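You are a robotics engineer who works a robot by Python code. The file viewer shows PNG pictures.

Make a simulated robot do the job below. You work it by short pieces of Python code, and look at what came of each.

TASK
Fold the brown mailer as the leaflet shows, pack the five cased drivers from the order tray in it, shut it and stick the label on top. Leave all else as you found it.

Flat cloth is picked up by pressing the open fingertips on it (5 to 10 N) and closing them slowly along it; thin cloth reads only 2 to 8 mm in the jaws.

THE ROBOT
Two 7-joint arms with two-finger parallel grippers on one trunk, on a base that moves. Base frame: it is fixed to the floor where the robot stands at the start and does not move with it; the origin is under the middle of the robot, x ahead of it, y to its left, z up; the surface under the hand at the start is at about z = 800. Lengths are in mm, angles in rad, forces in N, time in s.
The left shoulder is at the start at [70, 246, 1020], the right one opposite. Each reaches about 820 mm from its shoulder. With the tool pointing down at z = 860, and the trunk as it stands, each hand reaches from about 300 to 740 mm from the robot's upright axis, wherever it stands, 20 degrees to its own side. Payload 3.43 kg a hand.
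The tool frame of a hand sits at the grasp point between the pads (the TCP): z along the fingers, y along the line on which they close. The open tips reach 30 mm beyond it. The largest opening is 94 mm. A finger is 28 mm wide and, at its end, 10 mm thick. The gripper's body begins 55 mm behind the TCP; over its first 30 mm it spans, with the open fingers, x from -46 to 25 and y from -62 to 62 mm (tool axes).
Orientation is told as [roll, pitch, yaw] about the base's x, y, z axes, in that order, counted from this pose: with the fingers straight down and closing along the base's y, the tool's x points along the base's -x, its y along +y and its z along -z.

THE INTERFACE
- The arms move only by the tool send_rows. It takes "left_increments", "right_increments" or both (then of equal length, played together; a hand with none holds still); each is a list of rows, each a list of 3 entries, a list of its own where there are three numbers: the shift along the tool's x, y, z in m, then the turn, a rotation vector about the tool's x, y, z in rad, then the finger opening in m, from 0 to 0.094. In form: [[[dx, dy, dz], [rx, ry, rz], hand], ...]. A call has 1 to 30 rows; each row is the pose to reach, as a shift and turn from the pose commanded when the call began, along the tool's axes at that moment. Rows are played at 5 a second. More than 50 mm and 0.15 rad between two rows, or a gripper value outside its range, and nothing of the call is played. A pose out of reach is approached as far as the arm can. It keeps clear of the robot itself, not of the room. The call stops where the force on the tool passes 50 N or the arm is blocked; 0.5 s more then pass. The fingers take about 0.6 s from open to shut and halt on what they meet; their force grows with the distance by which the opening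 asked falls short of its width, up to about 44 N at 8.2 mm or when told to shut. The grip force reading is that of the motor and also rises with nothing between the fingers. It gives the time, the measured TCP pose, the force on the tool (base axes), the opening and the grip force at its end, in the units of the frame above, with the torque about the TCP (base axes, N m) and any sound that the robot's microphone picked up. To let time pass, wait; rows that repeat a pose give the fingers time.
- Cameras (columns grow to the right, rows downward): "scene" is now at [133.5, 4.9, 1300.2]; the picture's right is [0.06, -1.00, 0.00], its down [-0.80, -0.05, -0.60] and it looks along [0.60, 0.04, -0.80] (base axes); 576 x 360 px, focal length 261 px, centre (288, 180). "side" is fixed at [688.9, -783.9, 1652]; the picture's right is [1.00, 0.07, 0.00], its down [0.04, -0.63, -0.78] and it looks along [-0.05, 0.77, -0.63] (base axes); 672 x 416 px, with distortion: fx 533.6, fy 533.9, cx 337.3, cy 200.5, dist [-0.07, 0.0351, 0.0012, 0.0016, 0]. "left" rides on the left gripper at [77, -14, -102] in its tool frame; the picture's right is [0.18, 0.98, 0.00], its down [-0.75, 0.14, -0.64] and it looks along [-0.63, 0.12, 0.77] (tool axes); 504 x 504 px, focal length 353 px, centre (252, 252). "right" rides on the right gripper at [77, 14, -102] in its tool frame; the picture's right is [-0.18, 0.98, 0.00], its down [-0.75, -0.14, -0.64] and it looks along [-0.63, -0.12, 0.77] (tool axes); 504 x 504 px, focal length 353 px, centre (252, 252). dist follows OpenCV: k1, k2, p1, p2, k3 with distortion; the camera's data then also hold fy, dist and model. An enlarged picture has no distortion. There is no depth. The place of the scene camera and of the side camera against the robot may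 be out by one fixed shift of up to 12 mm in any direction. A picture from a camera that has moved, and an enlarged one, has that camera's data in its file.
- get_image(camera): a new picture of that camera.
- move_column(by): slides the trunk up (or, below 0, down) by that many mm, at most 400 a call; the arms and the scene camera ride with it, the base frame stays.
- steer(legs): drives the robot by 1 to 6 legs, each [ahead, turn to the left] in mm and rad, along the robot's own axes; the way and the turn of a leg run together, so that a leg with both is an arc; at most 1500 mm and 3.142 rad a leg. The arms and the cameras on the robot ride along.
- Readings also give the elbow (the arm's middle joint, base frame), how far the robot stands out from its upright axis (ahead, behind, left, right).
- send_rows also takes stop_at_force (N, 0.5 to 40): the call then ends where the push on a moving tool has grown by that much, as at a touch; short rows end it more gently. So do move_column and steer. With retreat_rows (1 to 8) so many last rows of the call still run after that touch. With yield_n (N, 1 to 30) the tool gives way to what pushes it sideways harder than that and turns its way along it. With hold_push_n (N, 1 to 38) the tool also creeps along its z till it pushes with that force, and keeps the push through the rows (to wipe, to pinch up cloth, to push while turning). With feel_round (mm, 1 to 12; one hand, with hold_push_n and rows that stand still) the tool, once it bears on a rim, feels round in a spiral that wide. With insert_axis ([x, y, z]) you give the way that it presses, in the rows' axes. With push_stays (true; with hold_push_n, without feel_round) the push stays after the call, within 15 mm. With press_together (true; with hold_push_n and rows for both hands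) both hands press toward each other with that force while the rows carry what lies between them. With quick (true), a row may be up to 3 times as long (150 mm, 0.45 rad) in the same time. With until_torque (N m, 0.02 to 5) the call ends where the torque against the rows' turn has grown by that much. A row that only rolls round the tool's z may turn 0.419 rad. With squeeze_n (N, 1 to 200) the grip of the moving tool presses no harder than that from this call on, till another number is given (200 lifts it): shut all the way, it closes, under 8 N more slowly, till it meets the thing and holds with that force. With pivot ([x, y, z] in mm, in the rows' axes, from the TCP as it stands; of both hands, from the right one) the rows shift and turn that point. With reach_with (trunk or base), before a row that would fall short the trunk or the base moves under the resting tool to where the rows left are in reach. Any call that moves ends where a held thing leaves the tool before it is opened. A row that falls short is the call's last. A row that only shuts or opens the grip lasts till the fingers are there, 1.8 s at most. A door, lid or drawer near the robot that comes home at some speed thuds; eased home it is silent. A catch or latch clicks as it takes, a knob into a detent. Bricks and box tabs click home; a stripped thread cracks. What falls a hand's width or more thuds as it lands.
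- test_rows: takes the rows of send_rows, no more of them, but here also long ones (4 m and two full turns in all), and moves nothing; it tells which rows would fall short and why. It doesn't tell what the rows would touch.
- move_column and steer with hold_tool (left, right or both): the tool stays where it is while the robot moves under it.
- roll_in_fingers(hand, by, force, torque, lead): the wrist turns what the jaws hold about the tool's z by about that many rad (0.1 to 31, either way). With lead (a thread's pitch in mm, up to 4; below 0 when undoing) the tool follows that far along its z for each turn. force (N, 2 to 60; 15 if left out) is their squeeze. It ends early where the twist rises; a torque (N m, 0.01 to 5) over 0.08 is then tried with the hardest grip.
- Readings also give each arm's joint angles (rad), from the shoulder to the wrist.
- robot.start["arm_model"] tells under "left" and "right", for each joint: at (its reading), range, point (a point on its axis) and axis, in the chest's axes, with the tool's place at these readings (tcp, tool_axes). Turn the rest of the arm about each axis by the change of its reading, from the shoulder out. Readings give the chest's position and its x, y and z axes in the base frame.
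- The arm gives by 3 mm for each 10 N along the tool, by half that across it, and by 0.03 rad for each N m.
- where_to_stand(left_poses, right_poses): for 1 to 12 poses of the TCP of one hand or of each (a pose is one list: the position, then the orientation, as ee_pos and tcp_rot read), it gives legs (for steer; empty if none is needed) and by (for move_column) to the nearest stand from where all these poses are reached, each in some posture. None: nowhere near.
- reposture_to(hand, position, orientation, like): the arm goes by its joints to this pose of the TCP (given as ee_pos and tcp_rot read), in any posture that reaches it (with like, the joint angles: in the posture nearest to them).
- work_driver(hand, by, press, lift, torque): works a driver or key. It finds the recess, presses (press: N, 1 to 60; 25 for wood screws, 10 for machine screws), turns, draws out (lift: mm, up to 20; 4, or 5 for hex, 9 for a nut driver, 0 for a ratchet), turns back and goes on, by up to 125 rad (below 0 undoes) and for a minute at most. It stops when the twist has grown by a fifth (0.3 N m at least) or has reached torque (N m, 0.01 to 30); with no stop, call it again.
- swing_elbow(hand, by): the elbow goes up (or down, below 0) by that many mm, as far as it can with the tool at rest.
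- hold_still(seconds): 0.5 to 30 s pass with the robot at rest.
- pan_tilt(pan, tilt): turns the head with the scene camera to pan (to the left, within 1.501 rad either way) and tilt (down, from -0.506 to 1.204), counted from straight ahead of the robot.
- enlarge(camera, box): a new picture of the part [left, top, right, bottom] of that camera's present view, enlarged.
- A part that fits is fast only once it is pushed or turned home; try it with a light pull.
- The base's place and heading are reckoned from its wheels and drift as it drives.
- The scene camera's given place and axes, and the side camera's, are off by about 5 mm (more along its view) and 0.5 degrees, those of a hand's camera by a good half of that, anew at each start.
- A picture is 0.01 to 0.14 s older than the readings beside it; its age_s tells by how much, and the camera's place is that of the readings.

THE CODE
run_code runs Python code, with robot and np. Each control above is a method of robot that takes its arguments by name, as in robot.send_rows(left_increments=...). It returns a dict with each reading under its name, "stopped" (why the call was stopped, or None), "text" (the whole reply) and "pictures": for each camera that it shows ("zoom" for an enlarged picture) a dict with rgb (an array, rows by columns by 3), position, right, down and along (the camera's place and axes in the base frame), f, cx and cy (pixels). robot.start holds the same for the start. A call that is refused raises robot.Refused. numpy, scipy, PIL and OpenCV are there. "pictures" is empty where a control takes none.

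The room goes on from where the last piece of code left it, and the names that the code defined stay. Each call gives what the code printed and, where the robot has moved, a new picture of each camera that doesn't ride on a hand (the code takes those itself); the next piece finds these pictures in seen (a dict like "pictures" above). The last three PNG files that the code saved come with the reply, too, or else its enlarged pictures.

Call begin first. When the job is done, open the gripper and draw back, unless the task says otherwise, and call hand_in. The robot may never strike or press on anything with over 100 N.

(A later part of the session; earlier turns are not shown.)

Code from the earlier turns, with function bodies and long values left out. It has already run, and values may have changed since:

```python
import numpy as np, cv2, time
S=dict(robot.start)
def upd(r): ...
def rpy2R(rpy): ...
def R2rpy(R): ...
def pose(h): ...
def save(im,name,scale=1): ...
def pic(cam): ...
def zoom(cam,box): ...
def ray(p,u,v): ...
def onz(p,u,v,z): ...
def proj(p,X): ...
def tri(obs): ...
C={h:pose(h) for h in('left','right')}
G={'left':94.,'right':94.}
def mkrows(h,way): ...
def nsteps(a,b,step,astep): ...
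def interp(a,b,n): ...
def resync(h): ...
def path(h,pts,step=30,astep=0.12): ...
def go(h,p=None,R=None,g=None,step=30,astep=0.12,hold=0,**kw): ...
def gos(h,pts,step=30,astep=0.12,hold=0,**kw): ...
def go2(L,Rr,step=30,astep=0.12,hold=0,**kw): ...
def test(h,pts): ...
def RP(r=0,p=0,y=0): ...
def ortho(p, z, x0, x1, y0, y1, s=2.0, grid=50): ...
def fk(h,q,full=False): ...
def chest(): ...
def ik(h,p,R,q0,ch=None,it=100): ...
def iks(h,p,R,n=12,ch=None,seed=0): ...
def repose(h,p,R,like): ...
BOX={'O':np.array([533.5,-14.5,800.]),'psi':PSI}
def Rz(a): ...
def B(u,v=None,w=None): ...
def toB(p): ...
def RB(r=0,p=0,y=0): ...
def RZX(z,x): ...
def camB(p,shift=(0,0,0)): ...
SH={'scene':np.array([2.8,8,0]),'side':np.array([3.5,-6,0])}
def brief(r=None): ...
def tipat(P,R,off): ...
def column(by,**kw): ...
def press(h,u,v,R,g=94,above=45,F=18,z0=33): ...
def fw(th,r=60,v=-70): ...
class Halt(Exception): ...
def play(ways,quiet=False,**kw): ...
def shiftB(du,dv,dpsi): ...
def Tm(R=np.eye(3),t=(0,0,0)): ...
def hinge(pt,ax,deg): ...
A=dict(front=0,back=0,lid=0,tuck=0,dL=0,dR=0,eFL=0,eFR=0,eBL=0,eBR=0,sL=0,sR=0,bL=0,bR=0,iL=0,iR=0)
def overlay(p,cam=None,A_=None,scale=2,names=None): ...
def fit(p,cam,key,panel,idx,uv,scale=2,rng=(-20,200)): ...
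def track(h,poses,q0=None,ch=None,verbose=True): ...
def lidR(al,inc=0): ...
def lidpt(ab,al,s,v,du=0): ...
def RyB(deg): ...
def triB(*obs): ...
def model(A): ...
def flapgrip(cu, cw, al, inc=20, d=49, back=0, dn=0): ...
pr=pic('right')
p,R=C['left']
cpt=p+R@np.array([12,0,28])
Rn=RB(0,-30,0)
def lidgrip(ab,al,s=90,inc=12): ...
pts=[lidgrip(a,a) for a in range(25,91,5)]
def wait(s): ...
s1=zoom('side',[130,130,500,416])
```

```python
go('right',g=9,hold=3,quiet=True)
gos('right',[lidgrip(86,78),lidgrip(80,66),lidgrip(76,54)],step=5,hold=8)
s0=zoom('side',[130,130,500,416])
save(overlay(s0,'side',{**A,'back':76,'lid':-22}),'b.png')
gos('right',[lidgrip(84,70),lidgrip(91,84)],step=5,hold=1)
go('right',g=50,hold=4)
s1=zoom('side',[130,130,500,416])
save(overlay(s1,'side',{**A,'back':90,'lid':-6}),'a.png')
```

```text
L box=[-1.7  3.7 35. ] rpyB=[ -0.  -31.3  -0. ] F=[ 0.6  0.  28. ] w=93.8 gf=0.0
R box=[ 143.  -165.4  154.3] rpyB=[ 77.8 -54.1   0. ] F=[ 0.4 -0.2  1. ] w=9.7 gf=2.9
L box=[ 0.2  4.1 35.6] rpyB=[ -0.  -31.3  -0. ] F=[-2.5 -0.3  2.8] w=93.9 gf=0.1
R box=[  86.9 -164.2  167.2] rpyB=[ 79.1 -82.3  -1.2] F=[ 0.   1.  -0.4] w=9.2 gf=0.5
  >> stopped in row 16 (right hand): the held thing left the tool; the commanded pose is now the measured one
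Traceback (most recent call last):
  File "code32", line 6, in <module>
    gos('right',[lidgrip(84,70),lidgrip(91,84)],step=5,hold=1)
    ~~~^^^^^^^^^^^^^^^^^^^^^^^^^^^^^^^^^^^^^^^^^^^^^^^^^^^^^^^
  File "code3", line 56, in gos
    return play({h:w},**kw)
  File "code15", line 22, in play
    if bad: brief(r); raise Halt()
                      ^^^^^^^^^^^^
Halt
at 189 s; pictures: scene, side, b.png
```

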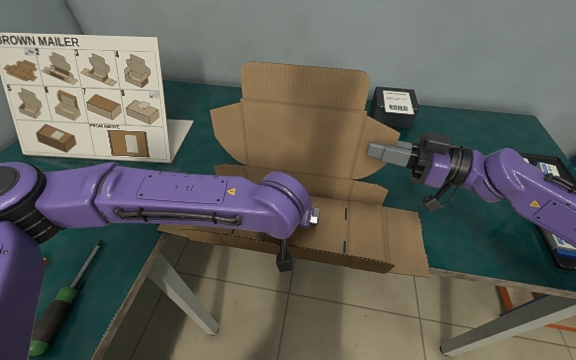

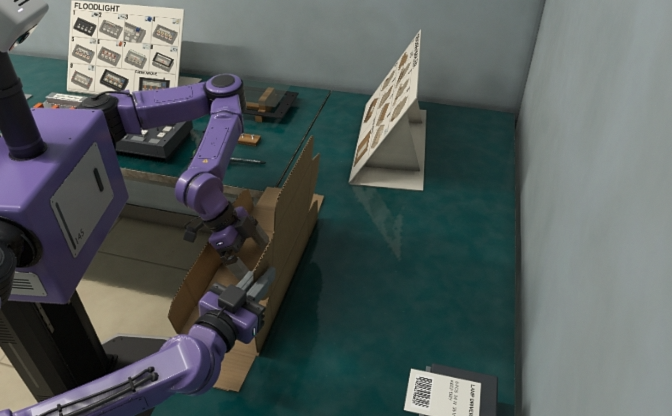

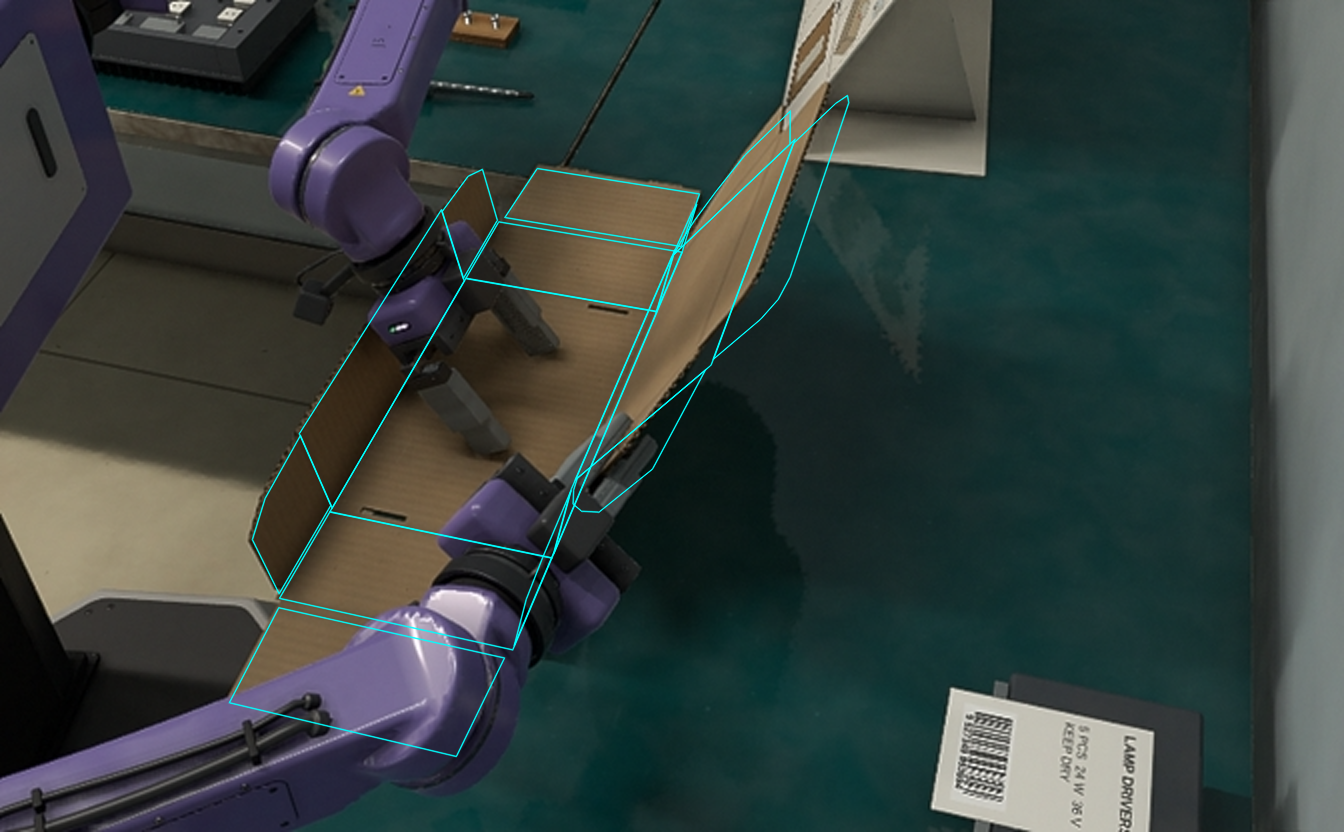

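```python
go('right',g=50,hold=3,quiet=True)
p,R=C['right'];go('right',p-R[:,2]*75,step=15)
go('right',B(-20,-290,200),RB(25,0,0))
s1=zoom('side',[130,130,500,416])
save(overlay(s1,'side',{**A,'back':92,'lid':-6}),'a.png')
print(S['right_joint angles'])
```

```text
L box=[ 0.4  4.1 35.5] rpyB=[ -0.  -31.3  -0. ] F=[-0.7 -0.1  3.8] w=93.9 gf=0.0
R box=[  68.8 -237.2  167.9] rpyB=[ 79.1 -82.2  -1.4] F=[-0.3 -0.5 -0.5] w=49.9 gf=0.1
L box=[ 0.5  4.1 35.5] rpyB=[ -0.  -31.3  -0. ] F=[-0.6  0.7  5.2] w=93.9 gf=0.1
R box=[ -21.9 -290.2  201.2] rpyB=[25.   0.2 -0.3] F=[ 0.6 -1.  -0.5] w=49.9 gf=0.0
[1.241, 1.48, 2.381, 2.135, -0.377, -2.016, 1.614]
at 196 s; pictures: scene, side, a.png
```

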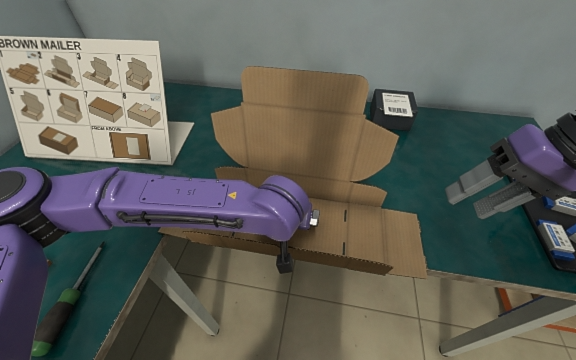

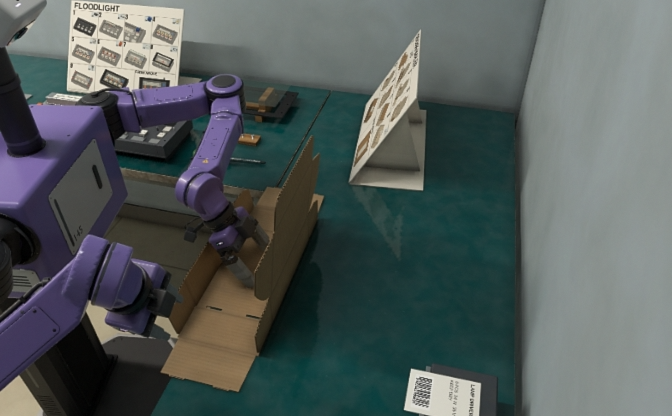

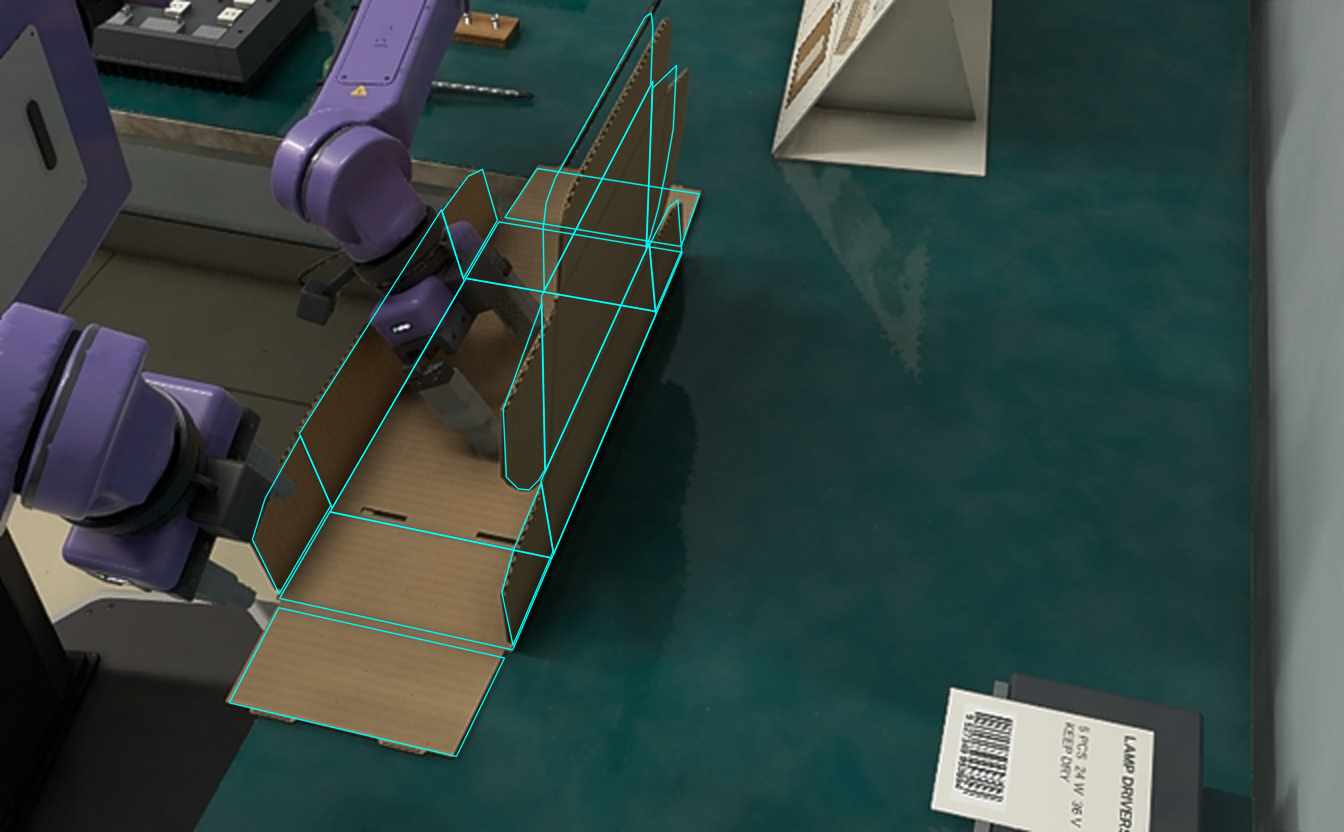

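```python
A.update(back=91,lid=-9.5,dR=10)
go('left',B(2,5,60),step=10,quiet=True)
go('left',B(15,55,78),RB(),step=10,quiet=True)
go('left',B(15,55,40),step=10,quiet=True)
go('left',B(15,55,23),step=4,hold=2)
def tipbox(g=0):
    return np.array([[x,y,z] for x in(-13,13) for y in(-9-g/2,9+g/2) for z in(-12,-1)])
def pushpose(P,n,R,gap=3.0):
    # P: point (box frame) on the panel's mid plane, n: outward normal; returns TCP (base) such that tip bears on the panel
    n=np.array(n,float);nb=Rz(BOX['psi'])@n
    h=(-(tipbox()@R.T)@nb).max()+1
    return tipat(B(np.array(P)+n*(h+gap)),R,[0,0,30]),R
def frontp(th,r,v,R):
    t=np.radians(th);d=np.array([-np.cos(t),0,np.sin(t)]);n=np.array([-np.sin(t),0,-np.cos(t)])
    return pushpose(np.array([-83,v,1.5])+r*d,n,R)
R40=RB(40,0,0)
pts=[(tipat(B(-120,-150,130),R40,[0,0,30]),R40,0),(tipat(B(-120,-75,52),R40,[0,0,30]),R40,0)]
pts2=[frontp(th,r,-75,R40) for th,r in((85,52),(100,52),(110,50),(120,48),(127,48))]
test('right',pts+pts2)
gos('right',pts,step=20)
gos('right',pts2,step=6,hold=5)
s0=zoom('side',[150,200,350,400]);save(overlay(s0,'side',{**A,'front':127}),'b.png')
gos('right',[pts2[2],pts2[1],pts[1]],step=8,hold=3)
s1=zoom('side',[150,200,350,400]);save(overlay(s1,'side',{**A,'front':90}),'a.png')
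```

```text
L box=[15.6 54.6 33.1] rpyB=[ 0.  -0.1 -0.1] F=[-0.6  3.2 24.2] w=93.8 gf=0.1
R box=[ -25.2 -289.8  200.5] rpyB=[25.   0.1 -0.1] F=[-0.9 -0.4  0.3] w=49.9 gf=0.1
right hand would fall short: row 1, 2, 3 (row 1: joint 4 at its end (1 is at the shoulder); short by 31.0 mm and 0.052 rad; another posture of the arm reaches the last pose; with reach_with the robot looks for a place from which the rows are in reach)
!! short right [ -1.4 -98.2  87.7] 0.051673372302910754
L box=[15.6 54.6 33.1] rpyB=[ 0.   0.  -0.1] F=[-0.6  3.  23.7] w=93.8 gf=0.2
R box=[-104.3 -191.2  162.7] rpyB=[37.1  0.3 -0.3] F=[-1.1 -0.1  0.3] w=0.0 gf=30.0
  >> right hand out of reach, approached as far as the arm can: row 8 (row 8: joint 4 at its end (1 is at the shoulder); short by 12.0 mm and 0.017 rad)
Traceback (most recent call last):
  File "code34", line 21, in <module>
    gos('right',pts,step=20)
    ~~~^^^^^^^^^^^^^^^^^^^^^
  File "code3", line 56, in gos
    return play({h:w},**kw)
  File "code15", line 22, in play
    if bad: brief(r); raise Halt()
                      ^^^^^^^^^^^^
Halt
at 204 s; pictures: scene, side
```

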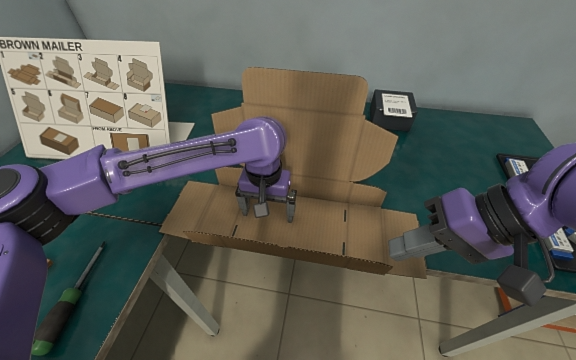

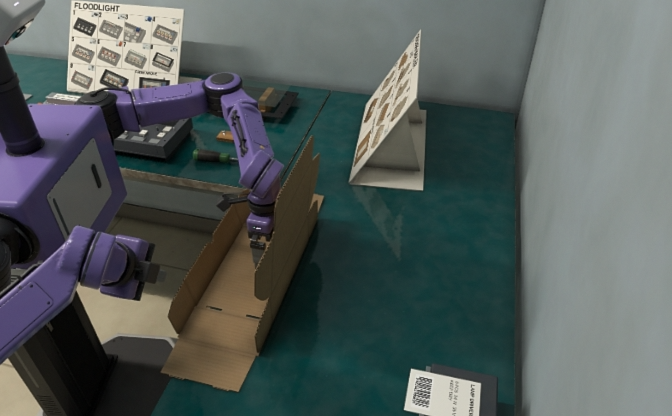

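```python
def ok(h,pts):
    cur=(C[h][0],C[h][1],G[h]); way=[]
    for t in pts:
        t=list(t)+[None]*(3-len(t))
        cur=(cur[0] if t[0] is None else np.array(t[0],float),cur[1] if t[1] is None else t[1],cur[2] if t[2] is None else t[2]); way.append(cur)
    r=robot.test_rows(**{h+'_increments':mkrows(h,way)})
    if 'every row is in reach' not in r['text']: print(r['text']); raise Halt()
go('left',B(15,55,60),step=10,quiet=True)
column(200,hold_tool='both')
go('left',B(15,55,40),RB(),step=10,quiet=True)
go('left',B(15,55,23),step=4,hold=2)
ok('right',pts+pts2)
gos('right',pts,step=20)
gos('right',pts2,step=6,hold=5)
s0=zoom('side',[150,200,350,400]);save(overlay(s0,'side',{**A,'front':127}),'b.png')
gos('right',[pts2[2],pts2[1],pts[1]],step=8,hold=3)
s1=zoom('side',[150,200,350,400]);save(overlay(s1,'side',{**A,'front':90}),'a.png')
```

```text
chest [1.1, 0.5, 1027.4] None
L box=[15.6 55.6 32.3] rpyB=[ 0.1 -0.1 -0.1] F=[-0.3  2.6 21.8] w=93.8 gf=0.1
R box=[-103.9 -193.5  161.7] rpyB=[37.1  0.3 -0.3] F=[-0.1 -1.3 -0.2] w=0.0 gf=30.8
right hand would fall short: row 1, 2, 3 (row 1: joint 4 at its end (1 is at the shoulder); short by 29.0 mm and 0.052 rad; another posture of the arm reaches the last pose; with reach_with the robot looks for a place from which the rows are in reach)
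Traceback (most recent call last):
  File "code35", line 13, in <module>
    ok('right',pts+pts2)
    ~~^^^^^^^^^^^^^^^^^^
  File "code35", line 8, in ok
    if 'every row is in reach' not in r['text']: print(r['text']); raise Halt()
                                                                   ^^^^^^^^^^^^
Halt
at 209 s; pictures: scene, side
```

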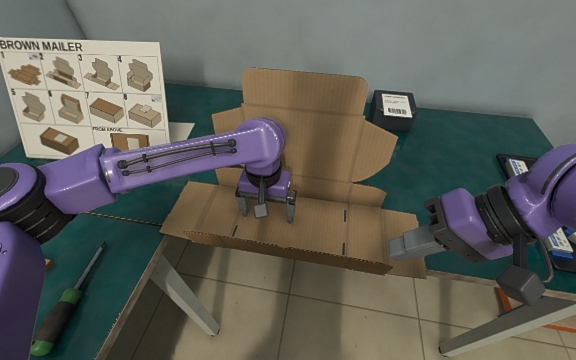

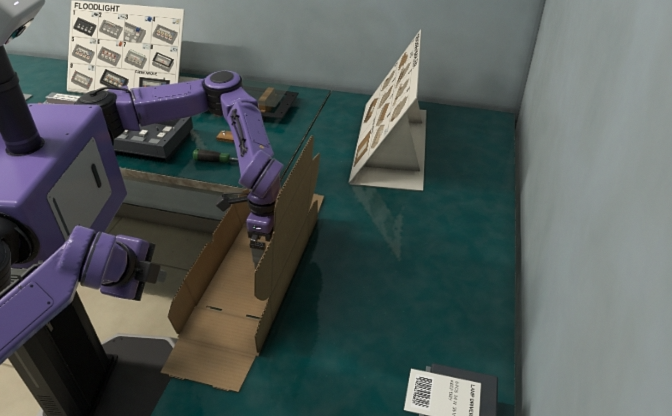

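```python
go('right',B(-10,-290,150),RB(30,0,0),quiet=True)
go('left',B(15,55,60),step=10,quiet=True)
r=column(210,hold_tool='both'); brief(r)
print(S['right_joint angles'],S['left_joint angles'])
pts=[(tipat(B(-60,-270,100),R40,[0,0,30]),R40,0),(tipat(B(-122,-240,60),R40,[0,0,30]),R40,0),(tipat(B(-122,-75,52),R40,[0,0,30]),R40,0)]
test('right',pts+pts2)
```

```text
chest [0.6, -0.6, 1238.1] None
L box=[14.8 55.9 59. ] rpyB=[-0.1  0.3 -0.1] F=[-0.5 -0.2  0.8] w=93.9 gf=0.0
R box=[  -9.2 -291.3  149.1] rpyB=[30.   0.1  0.3] F=[ 0.1 -0.1  0.6] w=0.0 gf=30.7
[0.967, 1.532, 1.796, 2.11, -1.038, -1.089, 0.86] [1.246, 0.415, 1.438, 1.52, -1.403, -1.552, 1.442]
every row is in reach
at 216 s; pictures: scene, side
```

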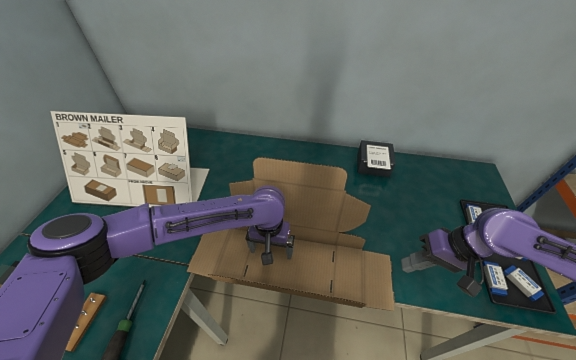

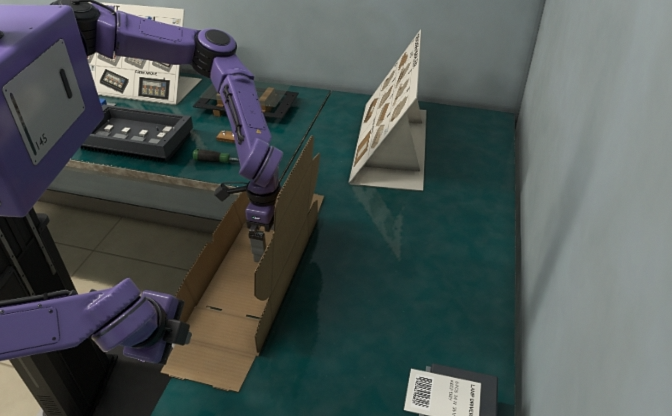

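```python
go('left',B(15,55,40),RB(),step=10,quiet=True)
go('left',B(15,55,23),step=4,hold=2)
ok('right',pts+pts2)
gos('right',pts,step=20)
gos('right',pts2,step=6,hold=4)
s0=zoom('side',[150,200,350,400]);save(overlay(s0,'side',{**A,'front':127}),'b.png')
gos('right',[pts2[2],pts2[1],pts[2]],step=8,hold=3)
s1=zoom('side',[150,200,350,400]);save(overlay(s1,'side',{**A,'front':90}),'a.png')
```

```text
L box=[14.2 56.3 32.8] rpyB=[ 0.1 -0.3  0.4] F=[-2.   2.9 20.6] w=93.9 gf=0.1
R box=[ -11.9 -290.4  149.5] rpyB=[30.  -0.2  0.2] F=[ 0.2 -0.1 -0.4] w=0.0 gf=30.2
L box=[14.2 56.3 32.8] rpyB=[ 0.1 -0.3  0.4] F=[-2.7  3.  19.8] w=93.9 gf=0.0
R box=[-123.6  -91.8   75. ] rpyB=[40.  -0.1 -0.1] F=[ 0.4 -0.5 -0.1] w=0.0 gf=30.1
L box=[14.2 56.2 32.9] rpyB=[ 0.1 -0.3  0.4] F=[-1.2  2.1 18.4] w=93.9 gf=0.1
R box=[-71.  -92.9  74. ] rpyB=[40.1  0.2 -0.1] F=[-4.7  1.4  0.3] w=0.0 gf=30.8
L box=[14.2 56.2 32.8] rpyB=[ 0.1 -0.3  0.4] F=[-2.   2.7 19.3] w=93.9 gf=0.1
R box=[-123.6  -93.5   76.1] rpyB=[40.1  0.  -0.2] F=[ 0.1  0.2 -0.7] w=0.0 gf=30.5
at 228 s; pictures: scene, side, b.png, a.png
```

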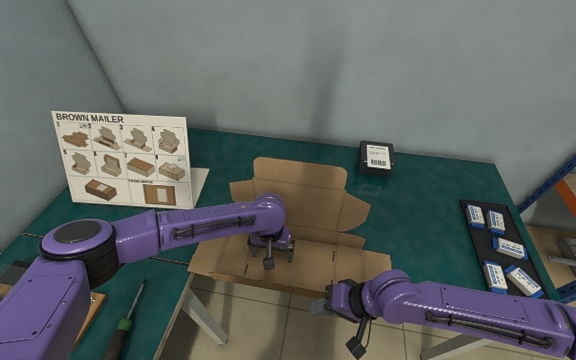

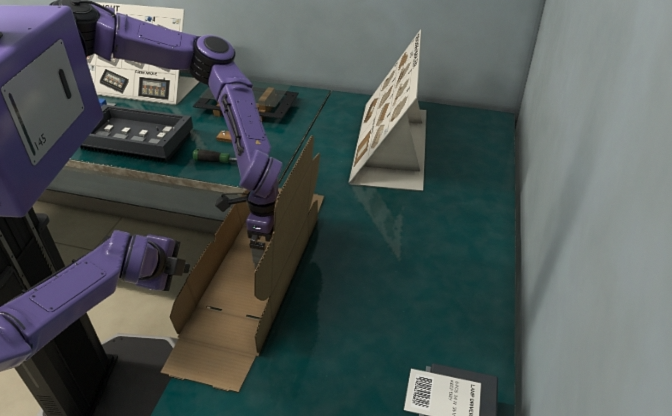

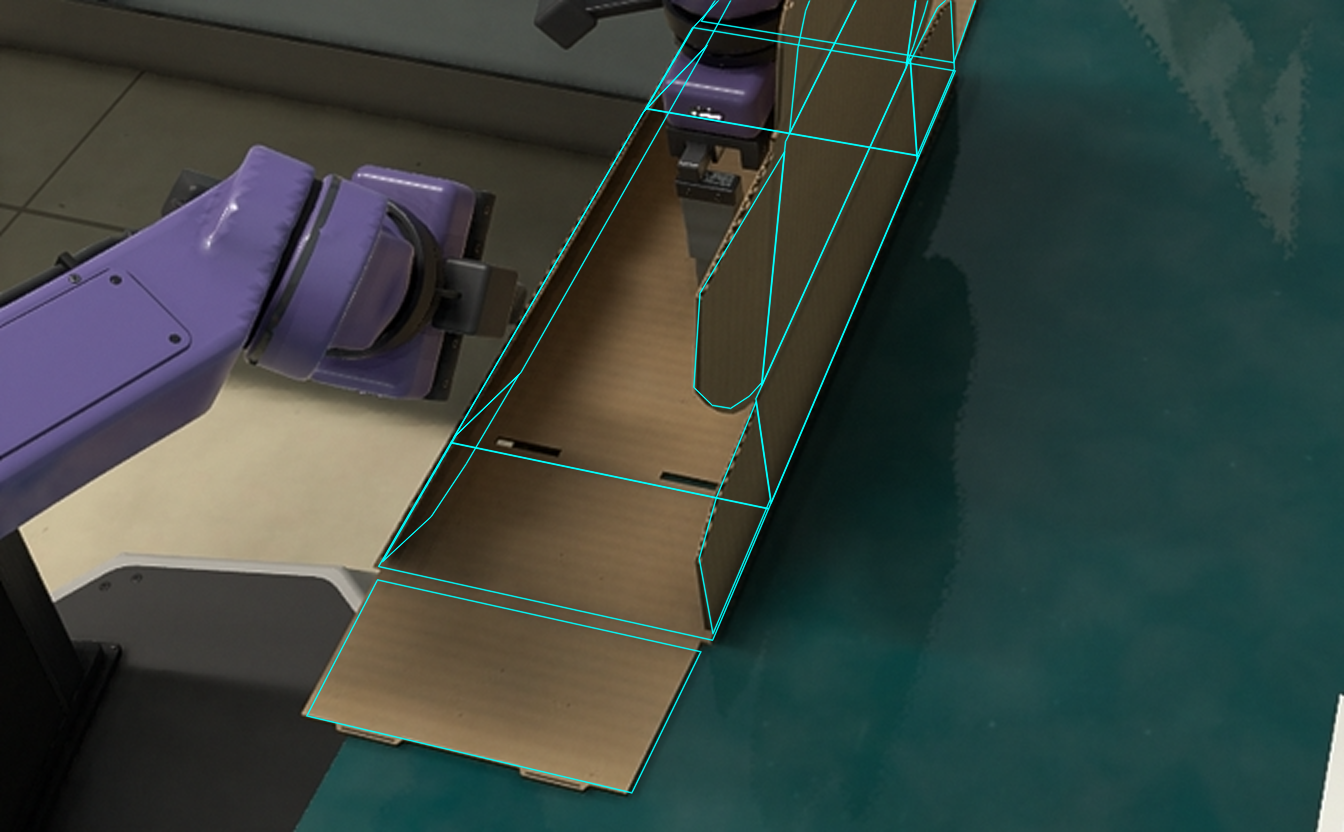

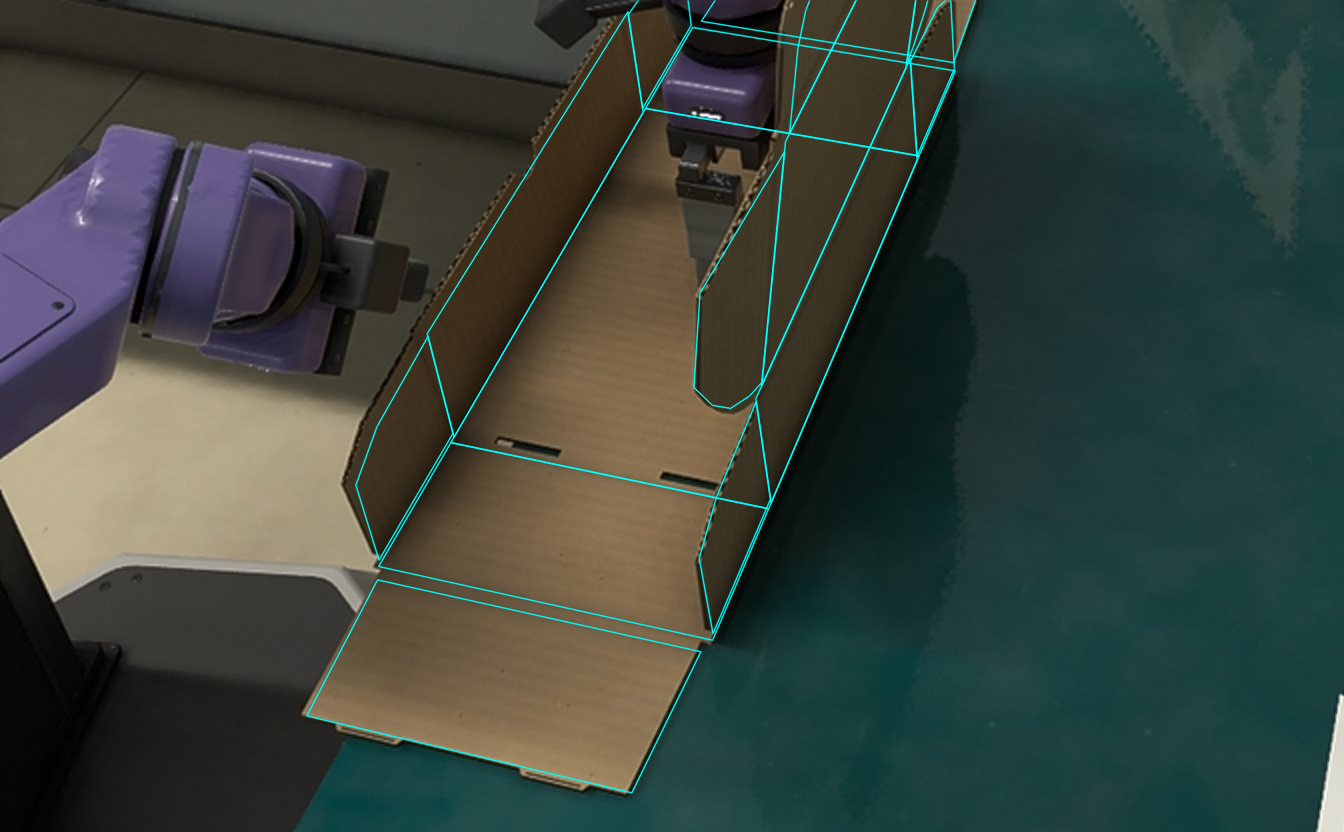

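```python
pts2=[frontp(th,r,-75,R40) for th,r in((85,52),(100,52),(110,50),(120,48),(127,48),(135,48))]
ok('right',pts2)
gos('right',pts2,step=6,hold=5)
s0=zoom('side',[150,200,350,400]);save(overlay(s0,'side',{**A,'front':127}),'b.png')
gos('right',[pts2[2],pts2[1],pts[2]],step=8,hold=3)
s1=zoom('side',[150,200,350,400]);save(overlay(s1,'side',{**A,'front':90}),'a.png')
```

```text
L box=[14.2 56.2 32.9] rpyB=[ 0.1 -0.3  0.4] F=[-0.4  2.6 19.1] w=93.9 gf=0.2
R box=[-63.9 -93.   70.9] rpyB=[40.   0.3  0. ] F=[-5.  -0.1  0.6] w=0.0 gf=30.5
L box=[14.3 56.1 32.8] rpyB=[-0.  -0.2  0.4] F=[-2.4  3.6 20.6] w=93.9 gf=0.1
R box=[-124.1  -94.4   75.9] rpyB=[40.2 -0.2 -0.1] F=[ 0.4 -0.   0.3] w=0.0 gf=30.5
at 234 s; pictures: scene, side, b.png, a.png
```

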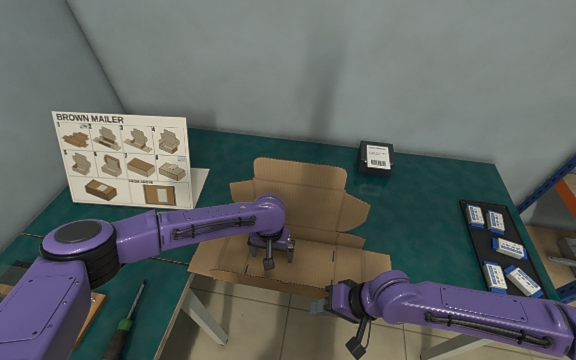

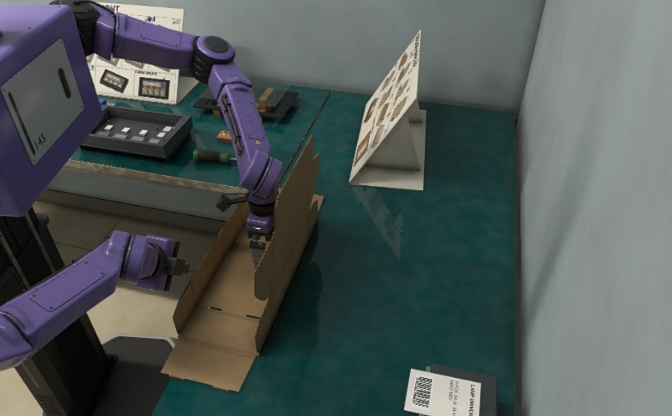

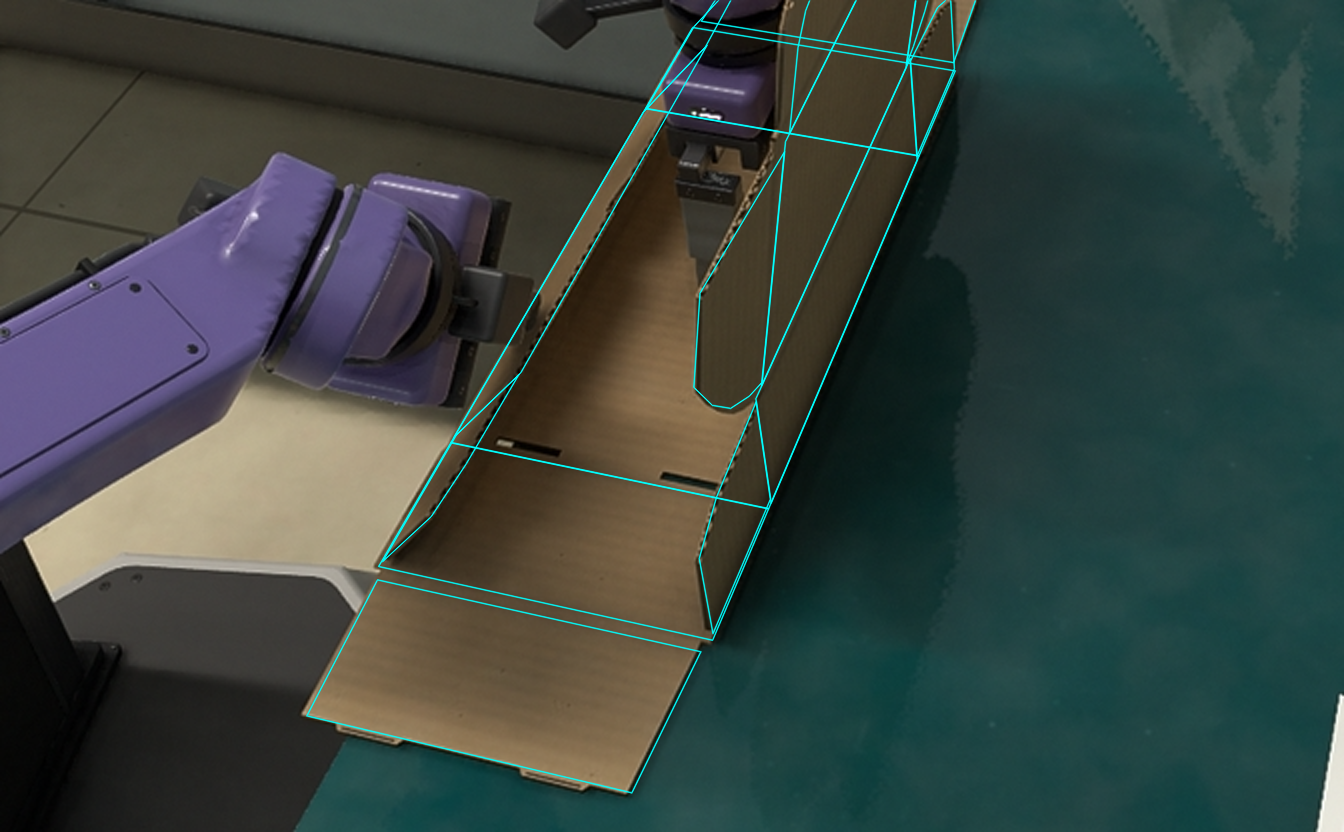

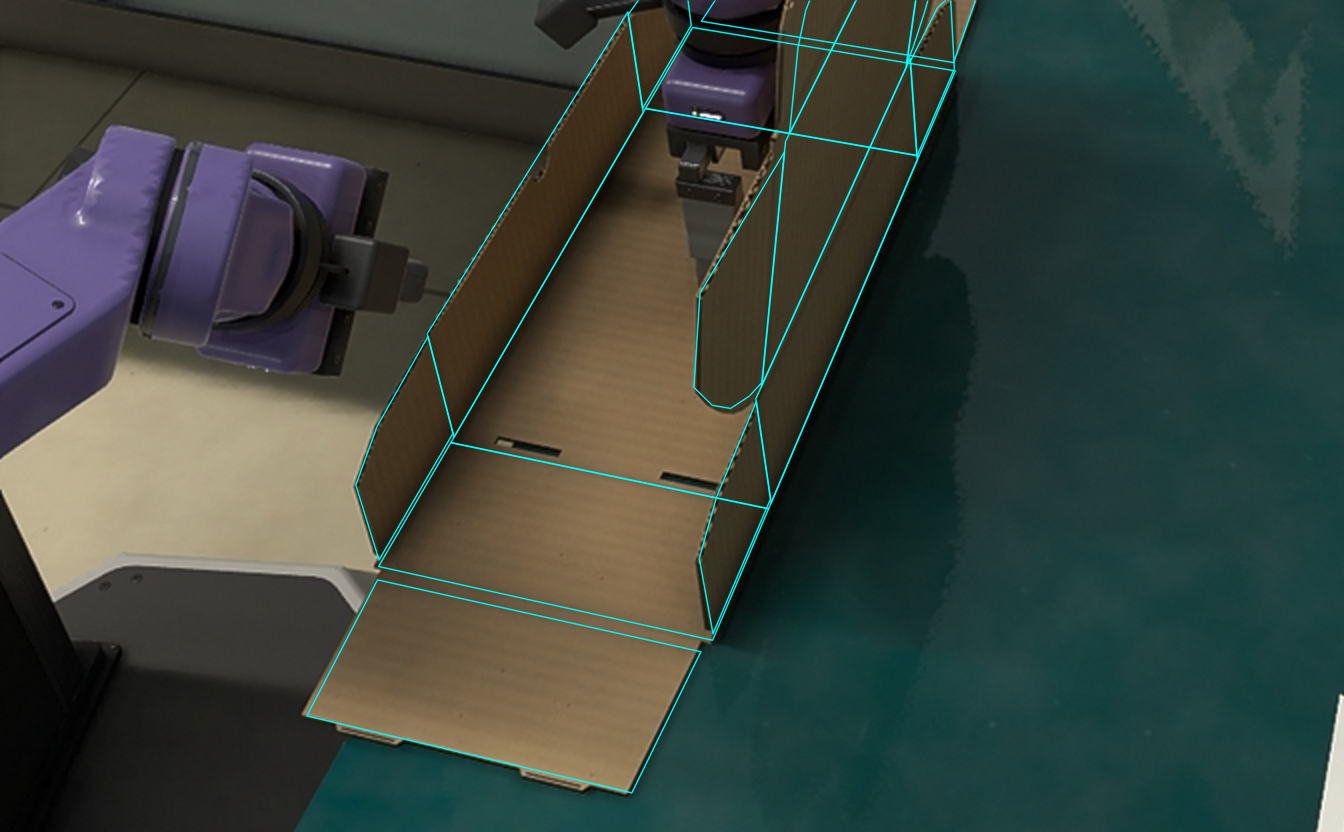

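```python
A['front']=90.5
def earp(ph,fb,s,R,r=52,w=42,gap=-1):
    # fb=-1 front, +1 back; s=+1 left, -1 right
    t=np.radians(ph);d=np.array([-fb*np.sin(t),s*np.cos(t),0]);n=np.array([fb*np.cos(t),s*np.sin(t),0])
    return pushpose(np.array([83*fb,124*s,w])+r*d,n,R,gap)
pre=[(tipat(B(-122,-172,42),R40,[0,0,30]),R40,0)]
arc=[earp(ph,-1,-1,R40) for ph in range(0,126,25)]
arc=[earp(ph,-1,-1,R40) for ph in(0,15,30,45,60,75,90,105,118,126)]
ok('right',pre+arc)
gos('right',pre,step=15,quiet=True)
gos('right',arc,step=7,hold=4)
s0=zoom('side',[150,200,350,400]);save(overlay(s0,'side',{**A,'eFR':126}),'b.png')
gos('right',[earp(ph,-1,-1,R40) for ph in(105,90,70)]+[(tipat(B(-20,-200,60),R40,[0,0,30]),R40,0)],step=10,hold=2)
pr=pic('right');save(overlay(pr,None,{**A,'eFR':90}),'c.png')
s1=zoom('scene',[200,190,420,330]);save(overlay(s1,'scene',{**A,'eFR':90}),'a.png')
```

```text
L box=[24.9 60.8 34.9] rpyB=[-1.7 -1.   2.4] F=[ 0.  -0.1  0.2] w=93.9 gf=0.3
R box=[ -37.  -140.6   70. ] rpyB=[39.5  1.4  0.9] F=[ 0.2  0.2 -0.6] w=0.0 gf=0.0
  >> stops so far: 1, the hardest at 52 N
  >> stopped in row 24 (right hand): the force on the tool passed its limit at 52 N (the readings are from after the stop); the commanded pose is now the measured one
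Traceback (most recent call last):
  File "code39", line 12, in <module>
    gos('right',arc,step=7,hold=4)
    ~~~^^^^^^^^^^^^^^^^^^^^^^^^^^^
  File "code3", line 56, in gos
    return play({h:w},**kw)
  File "code15", line 22, in play
    if bad: brief(r); raise Halt()
                      ^^^^^^^^^^^^
Halt
at 241 s; hardest force stop 52 N; pictures: scene, side
```

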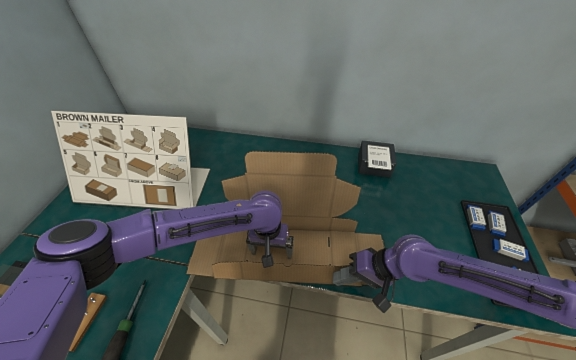

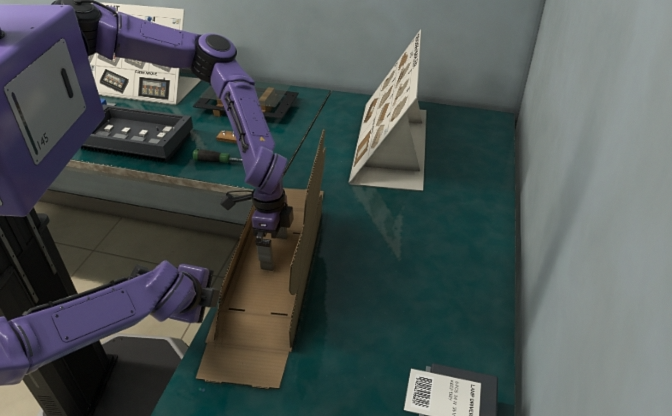

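```python
s0=zoom('side',[170,230,330,400]);save(s0,'a.png',2)
pr=pic('right');save(pr,'b.png',2)
s1=zoom('scene',[170,140,420,310]);save(s1,'c.png',2)
```

```text
at 241 s; pictures: a.png, b.png, c.png
```

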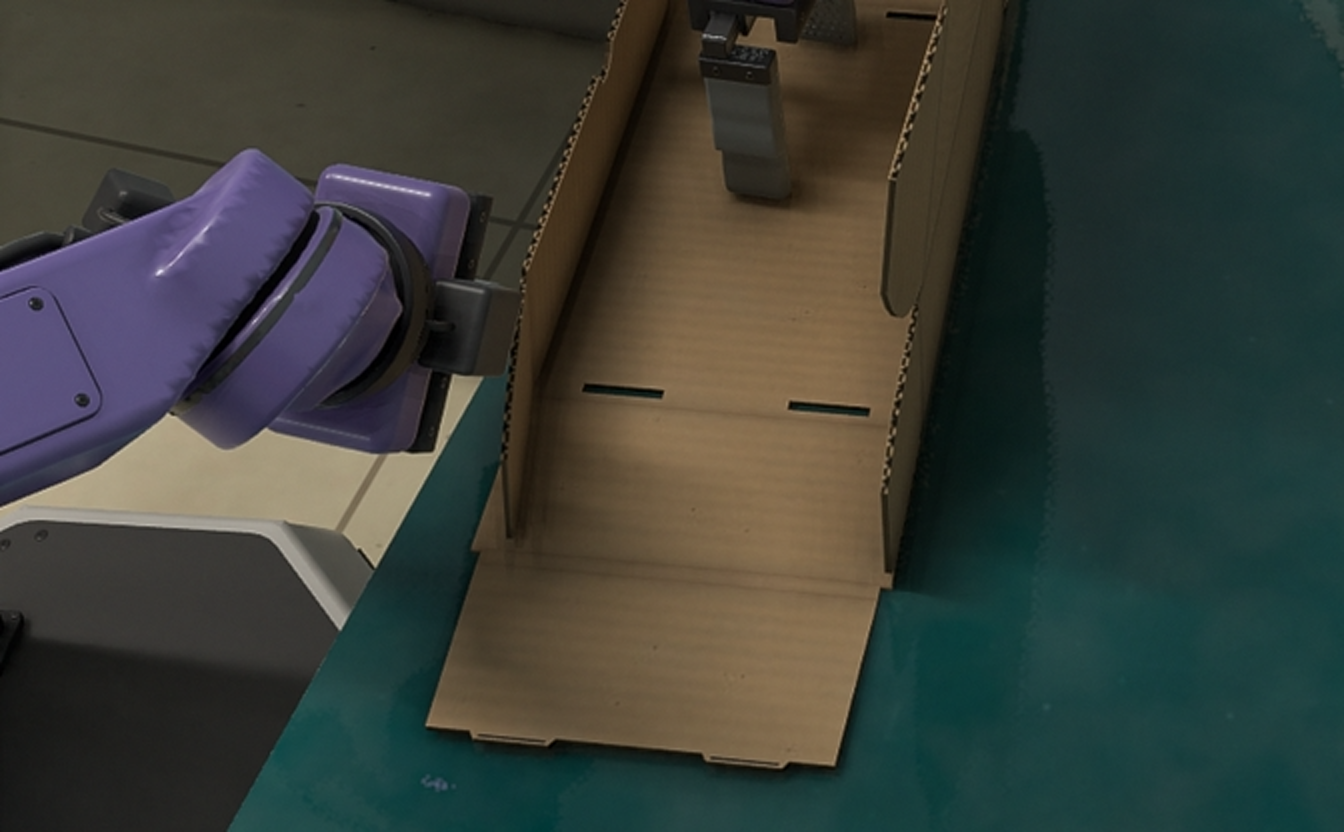

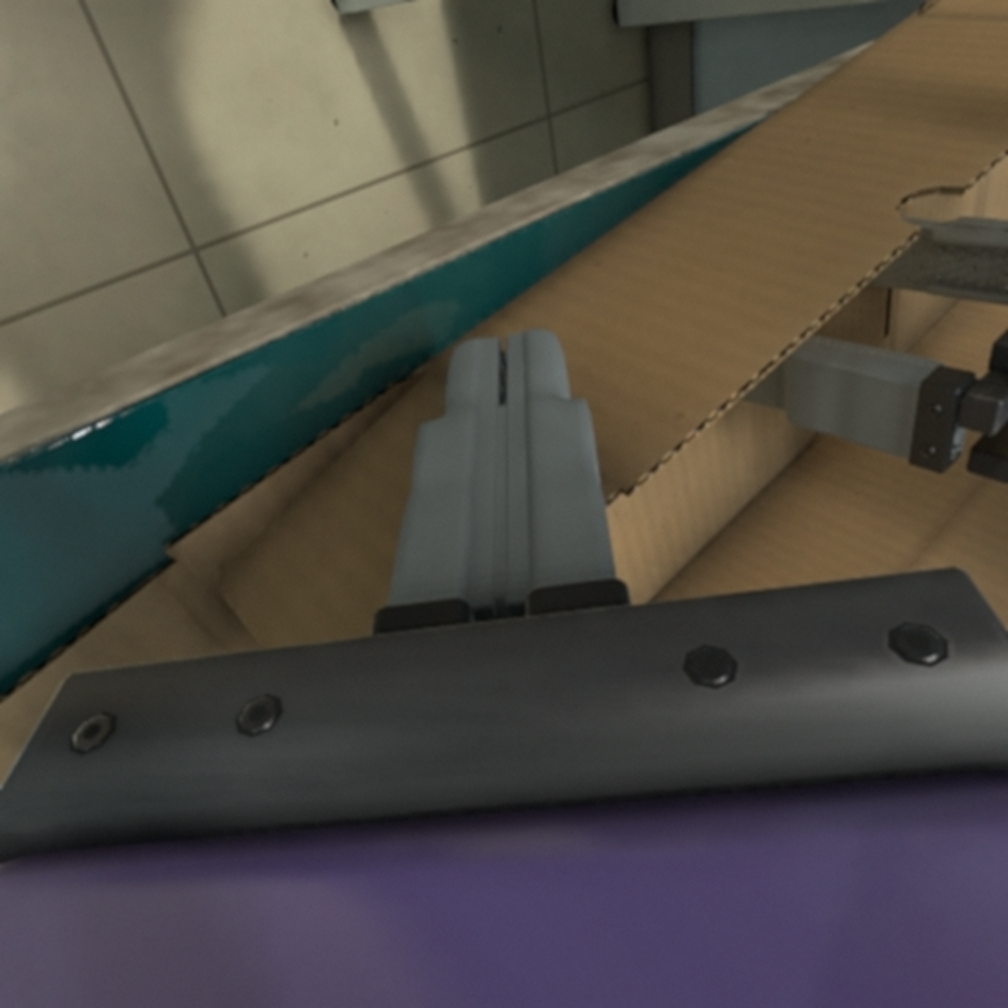

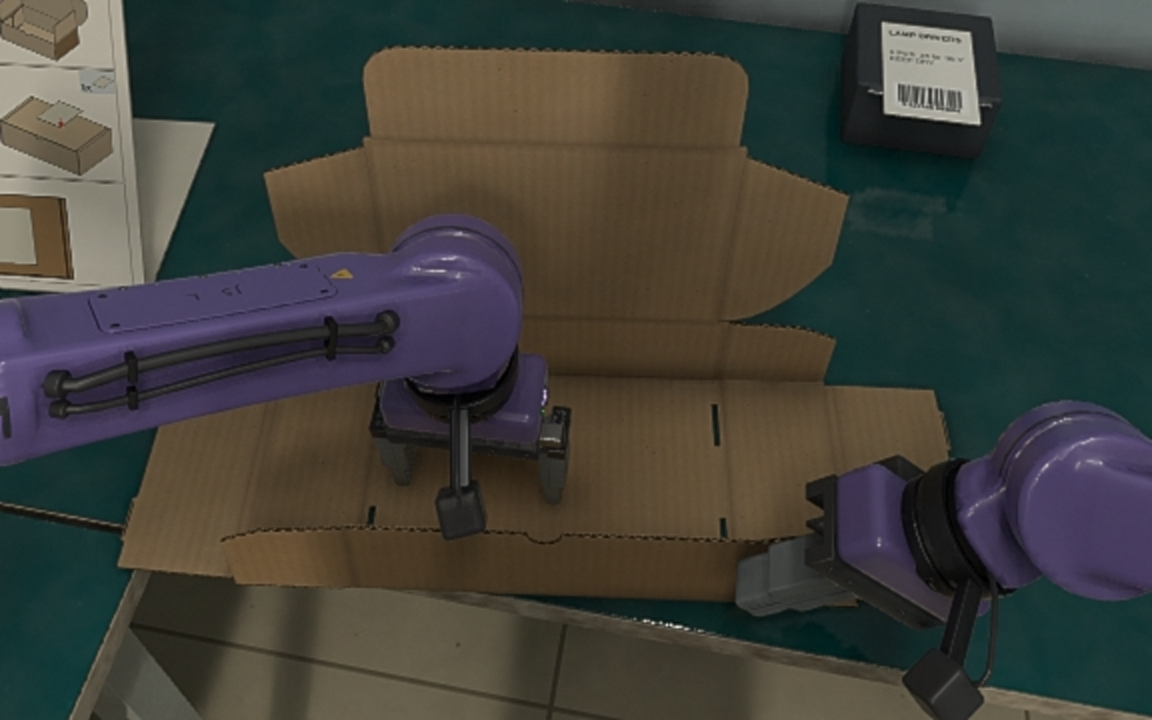

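```python
p,R=C['right']
go('right',B(toB(p)+[-35,-25,10]),step=10,quiet=True)
go('right',B(-60,-300,150),RB(30,0,0),quiet=True)
s0=zoom('side',[130,130,500,416])
save(ortho(camB(s0,SH['side']),2,-150,180,-320,320,2.0,grid=20),'a.png')
s1=zoom('scene',[170,140,420,310]);save(ortho(camB(s1,SH['scene']),2,-150,180,-320,320,2.0,grid=20),'b.png')
```

```text
at 245 s; pictures: scene, side, a.png, b.png
```

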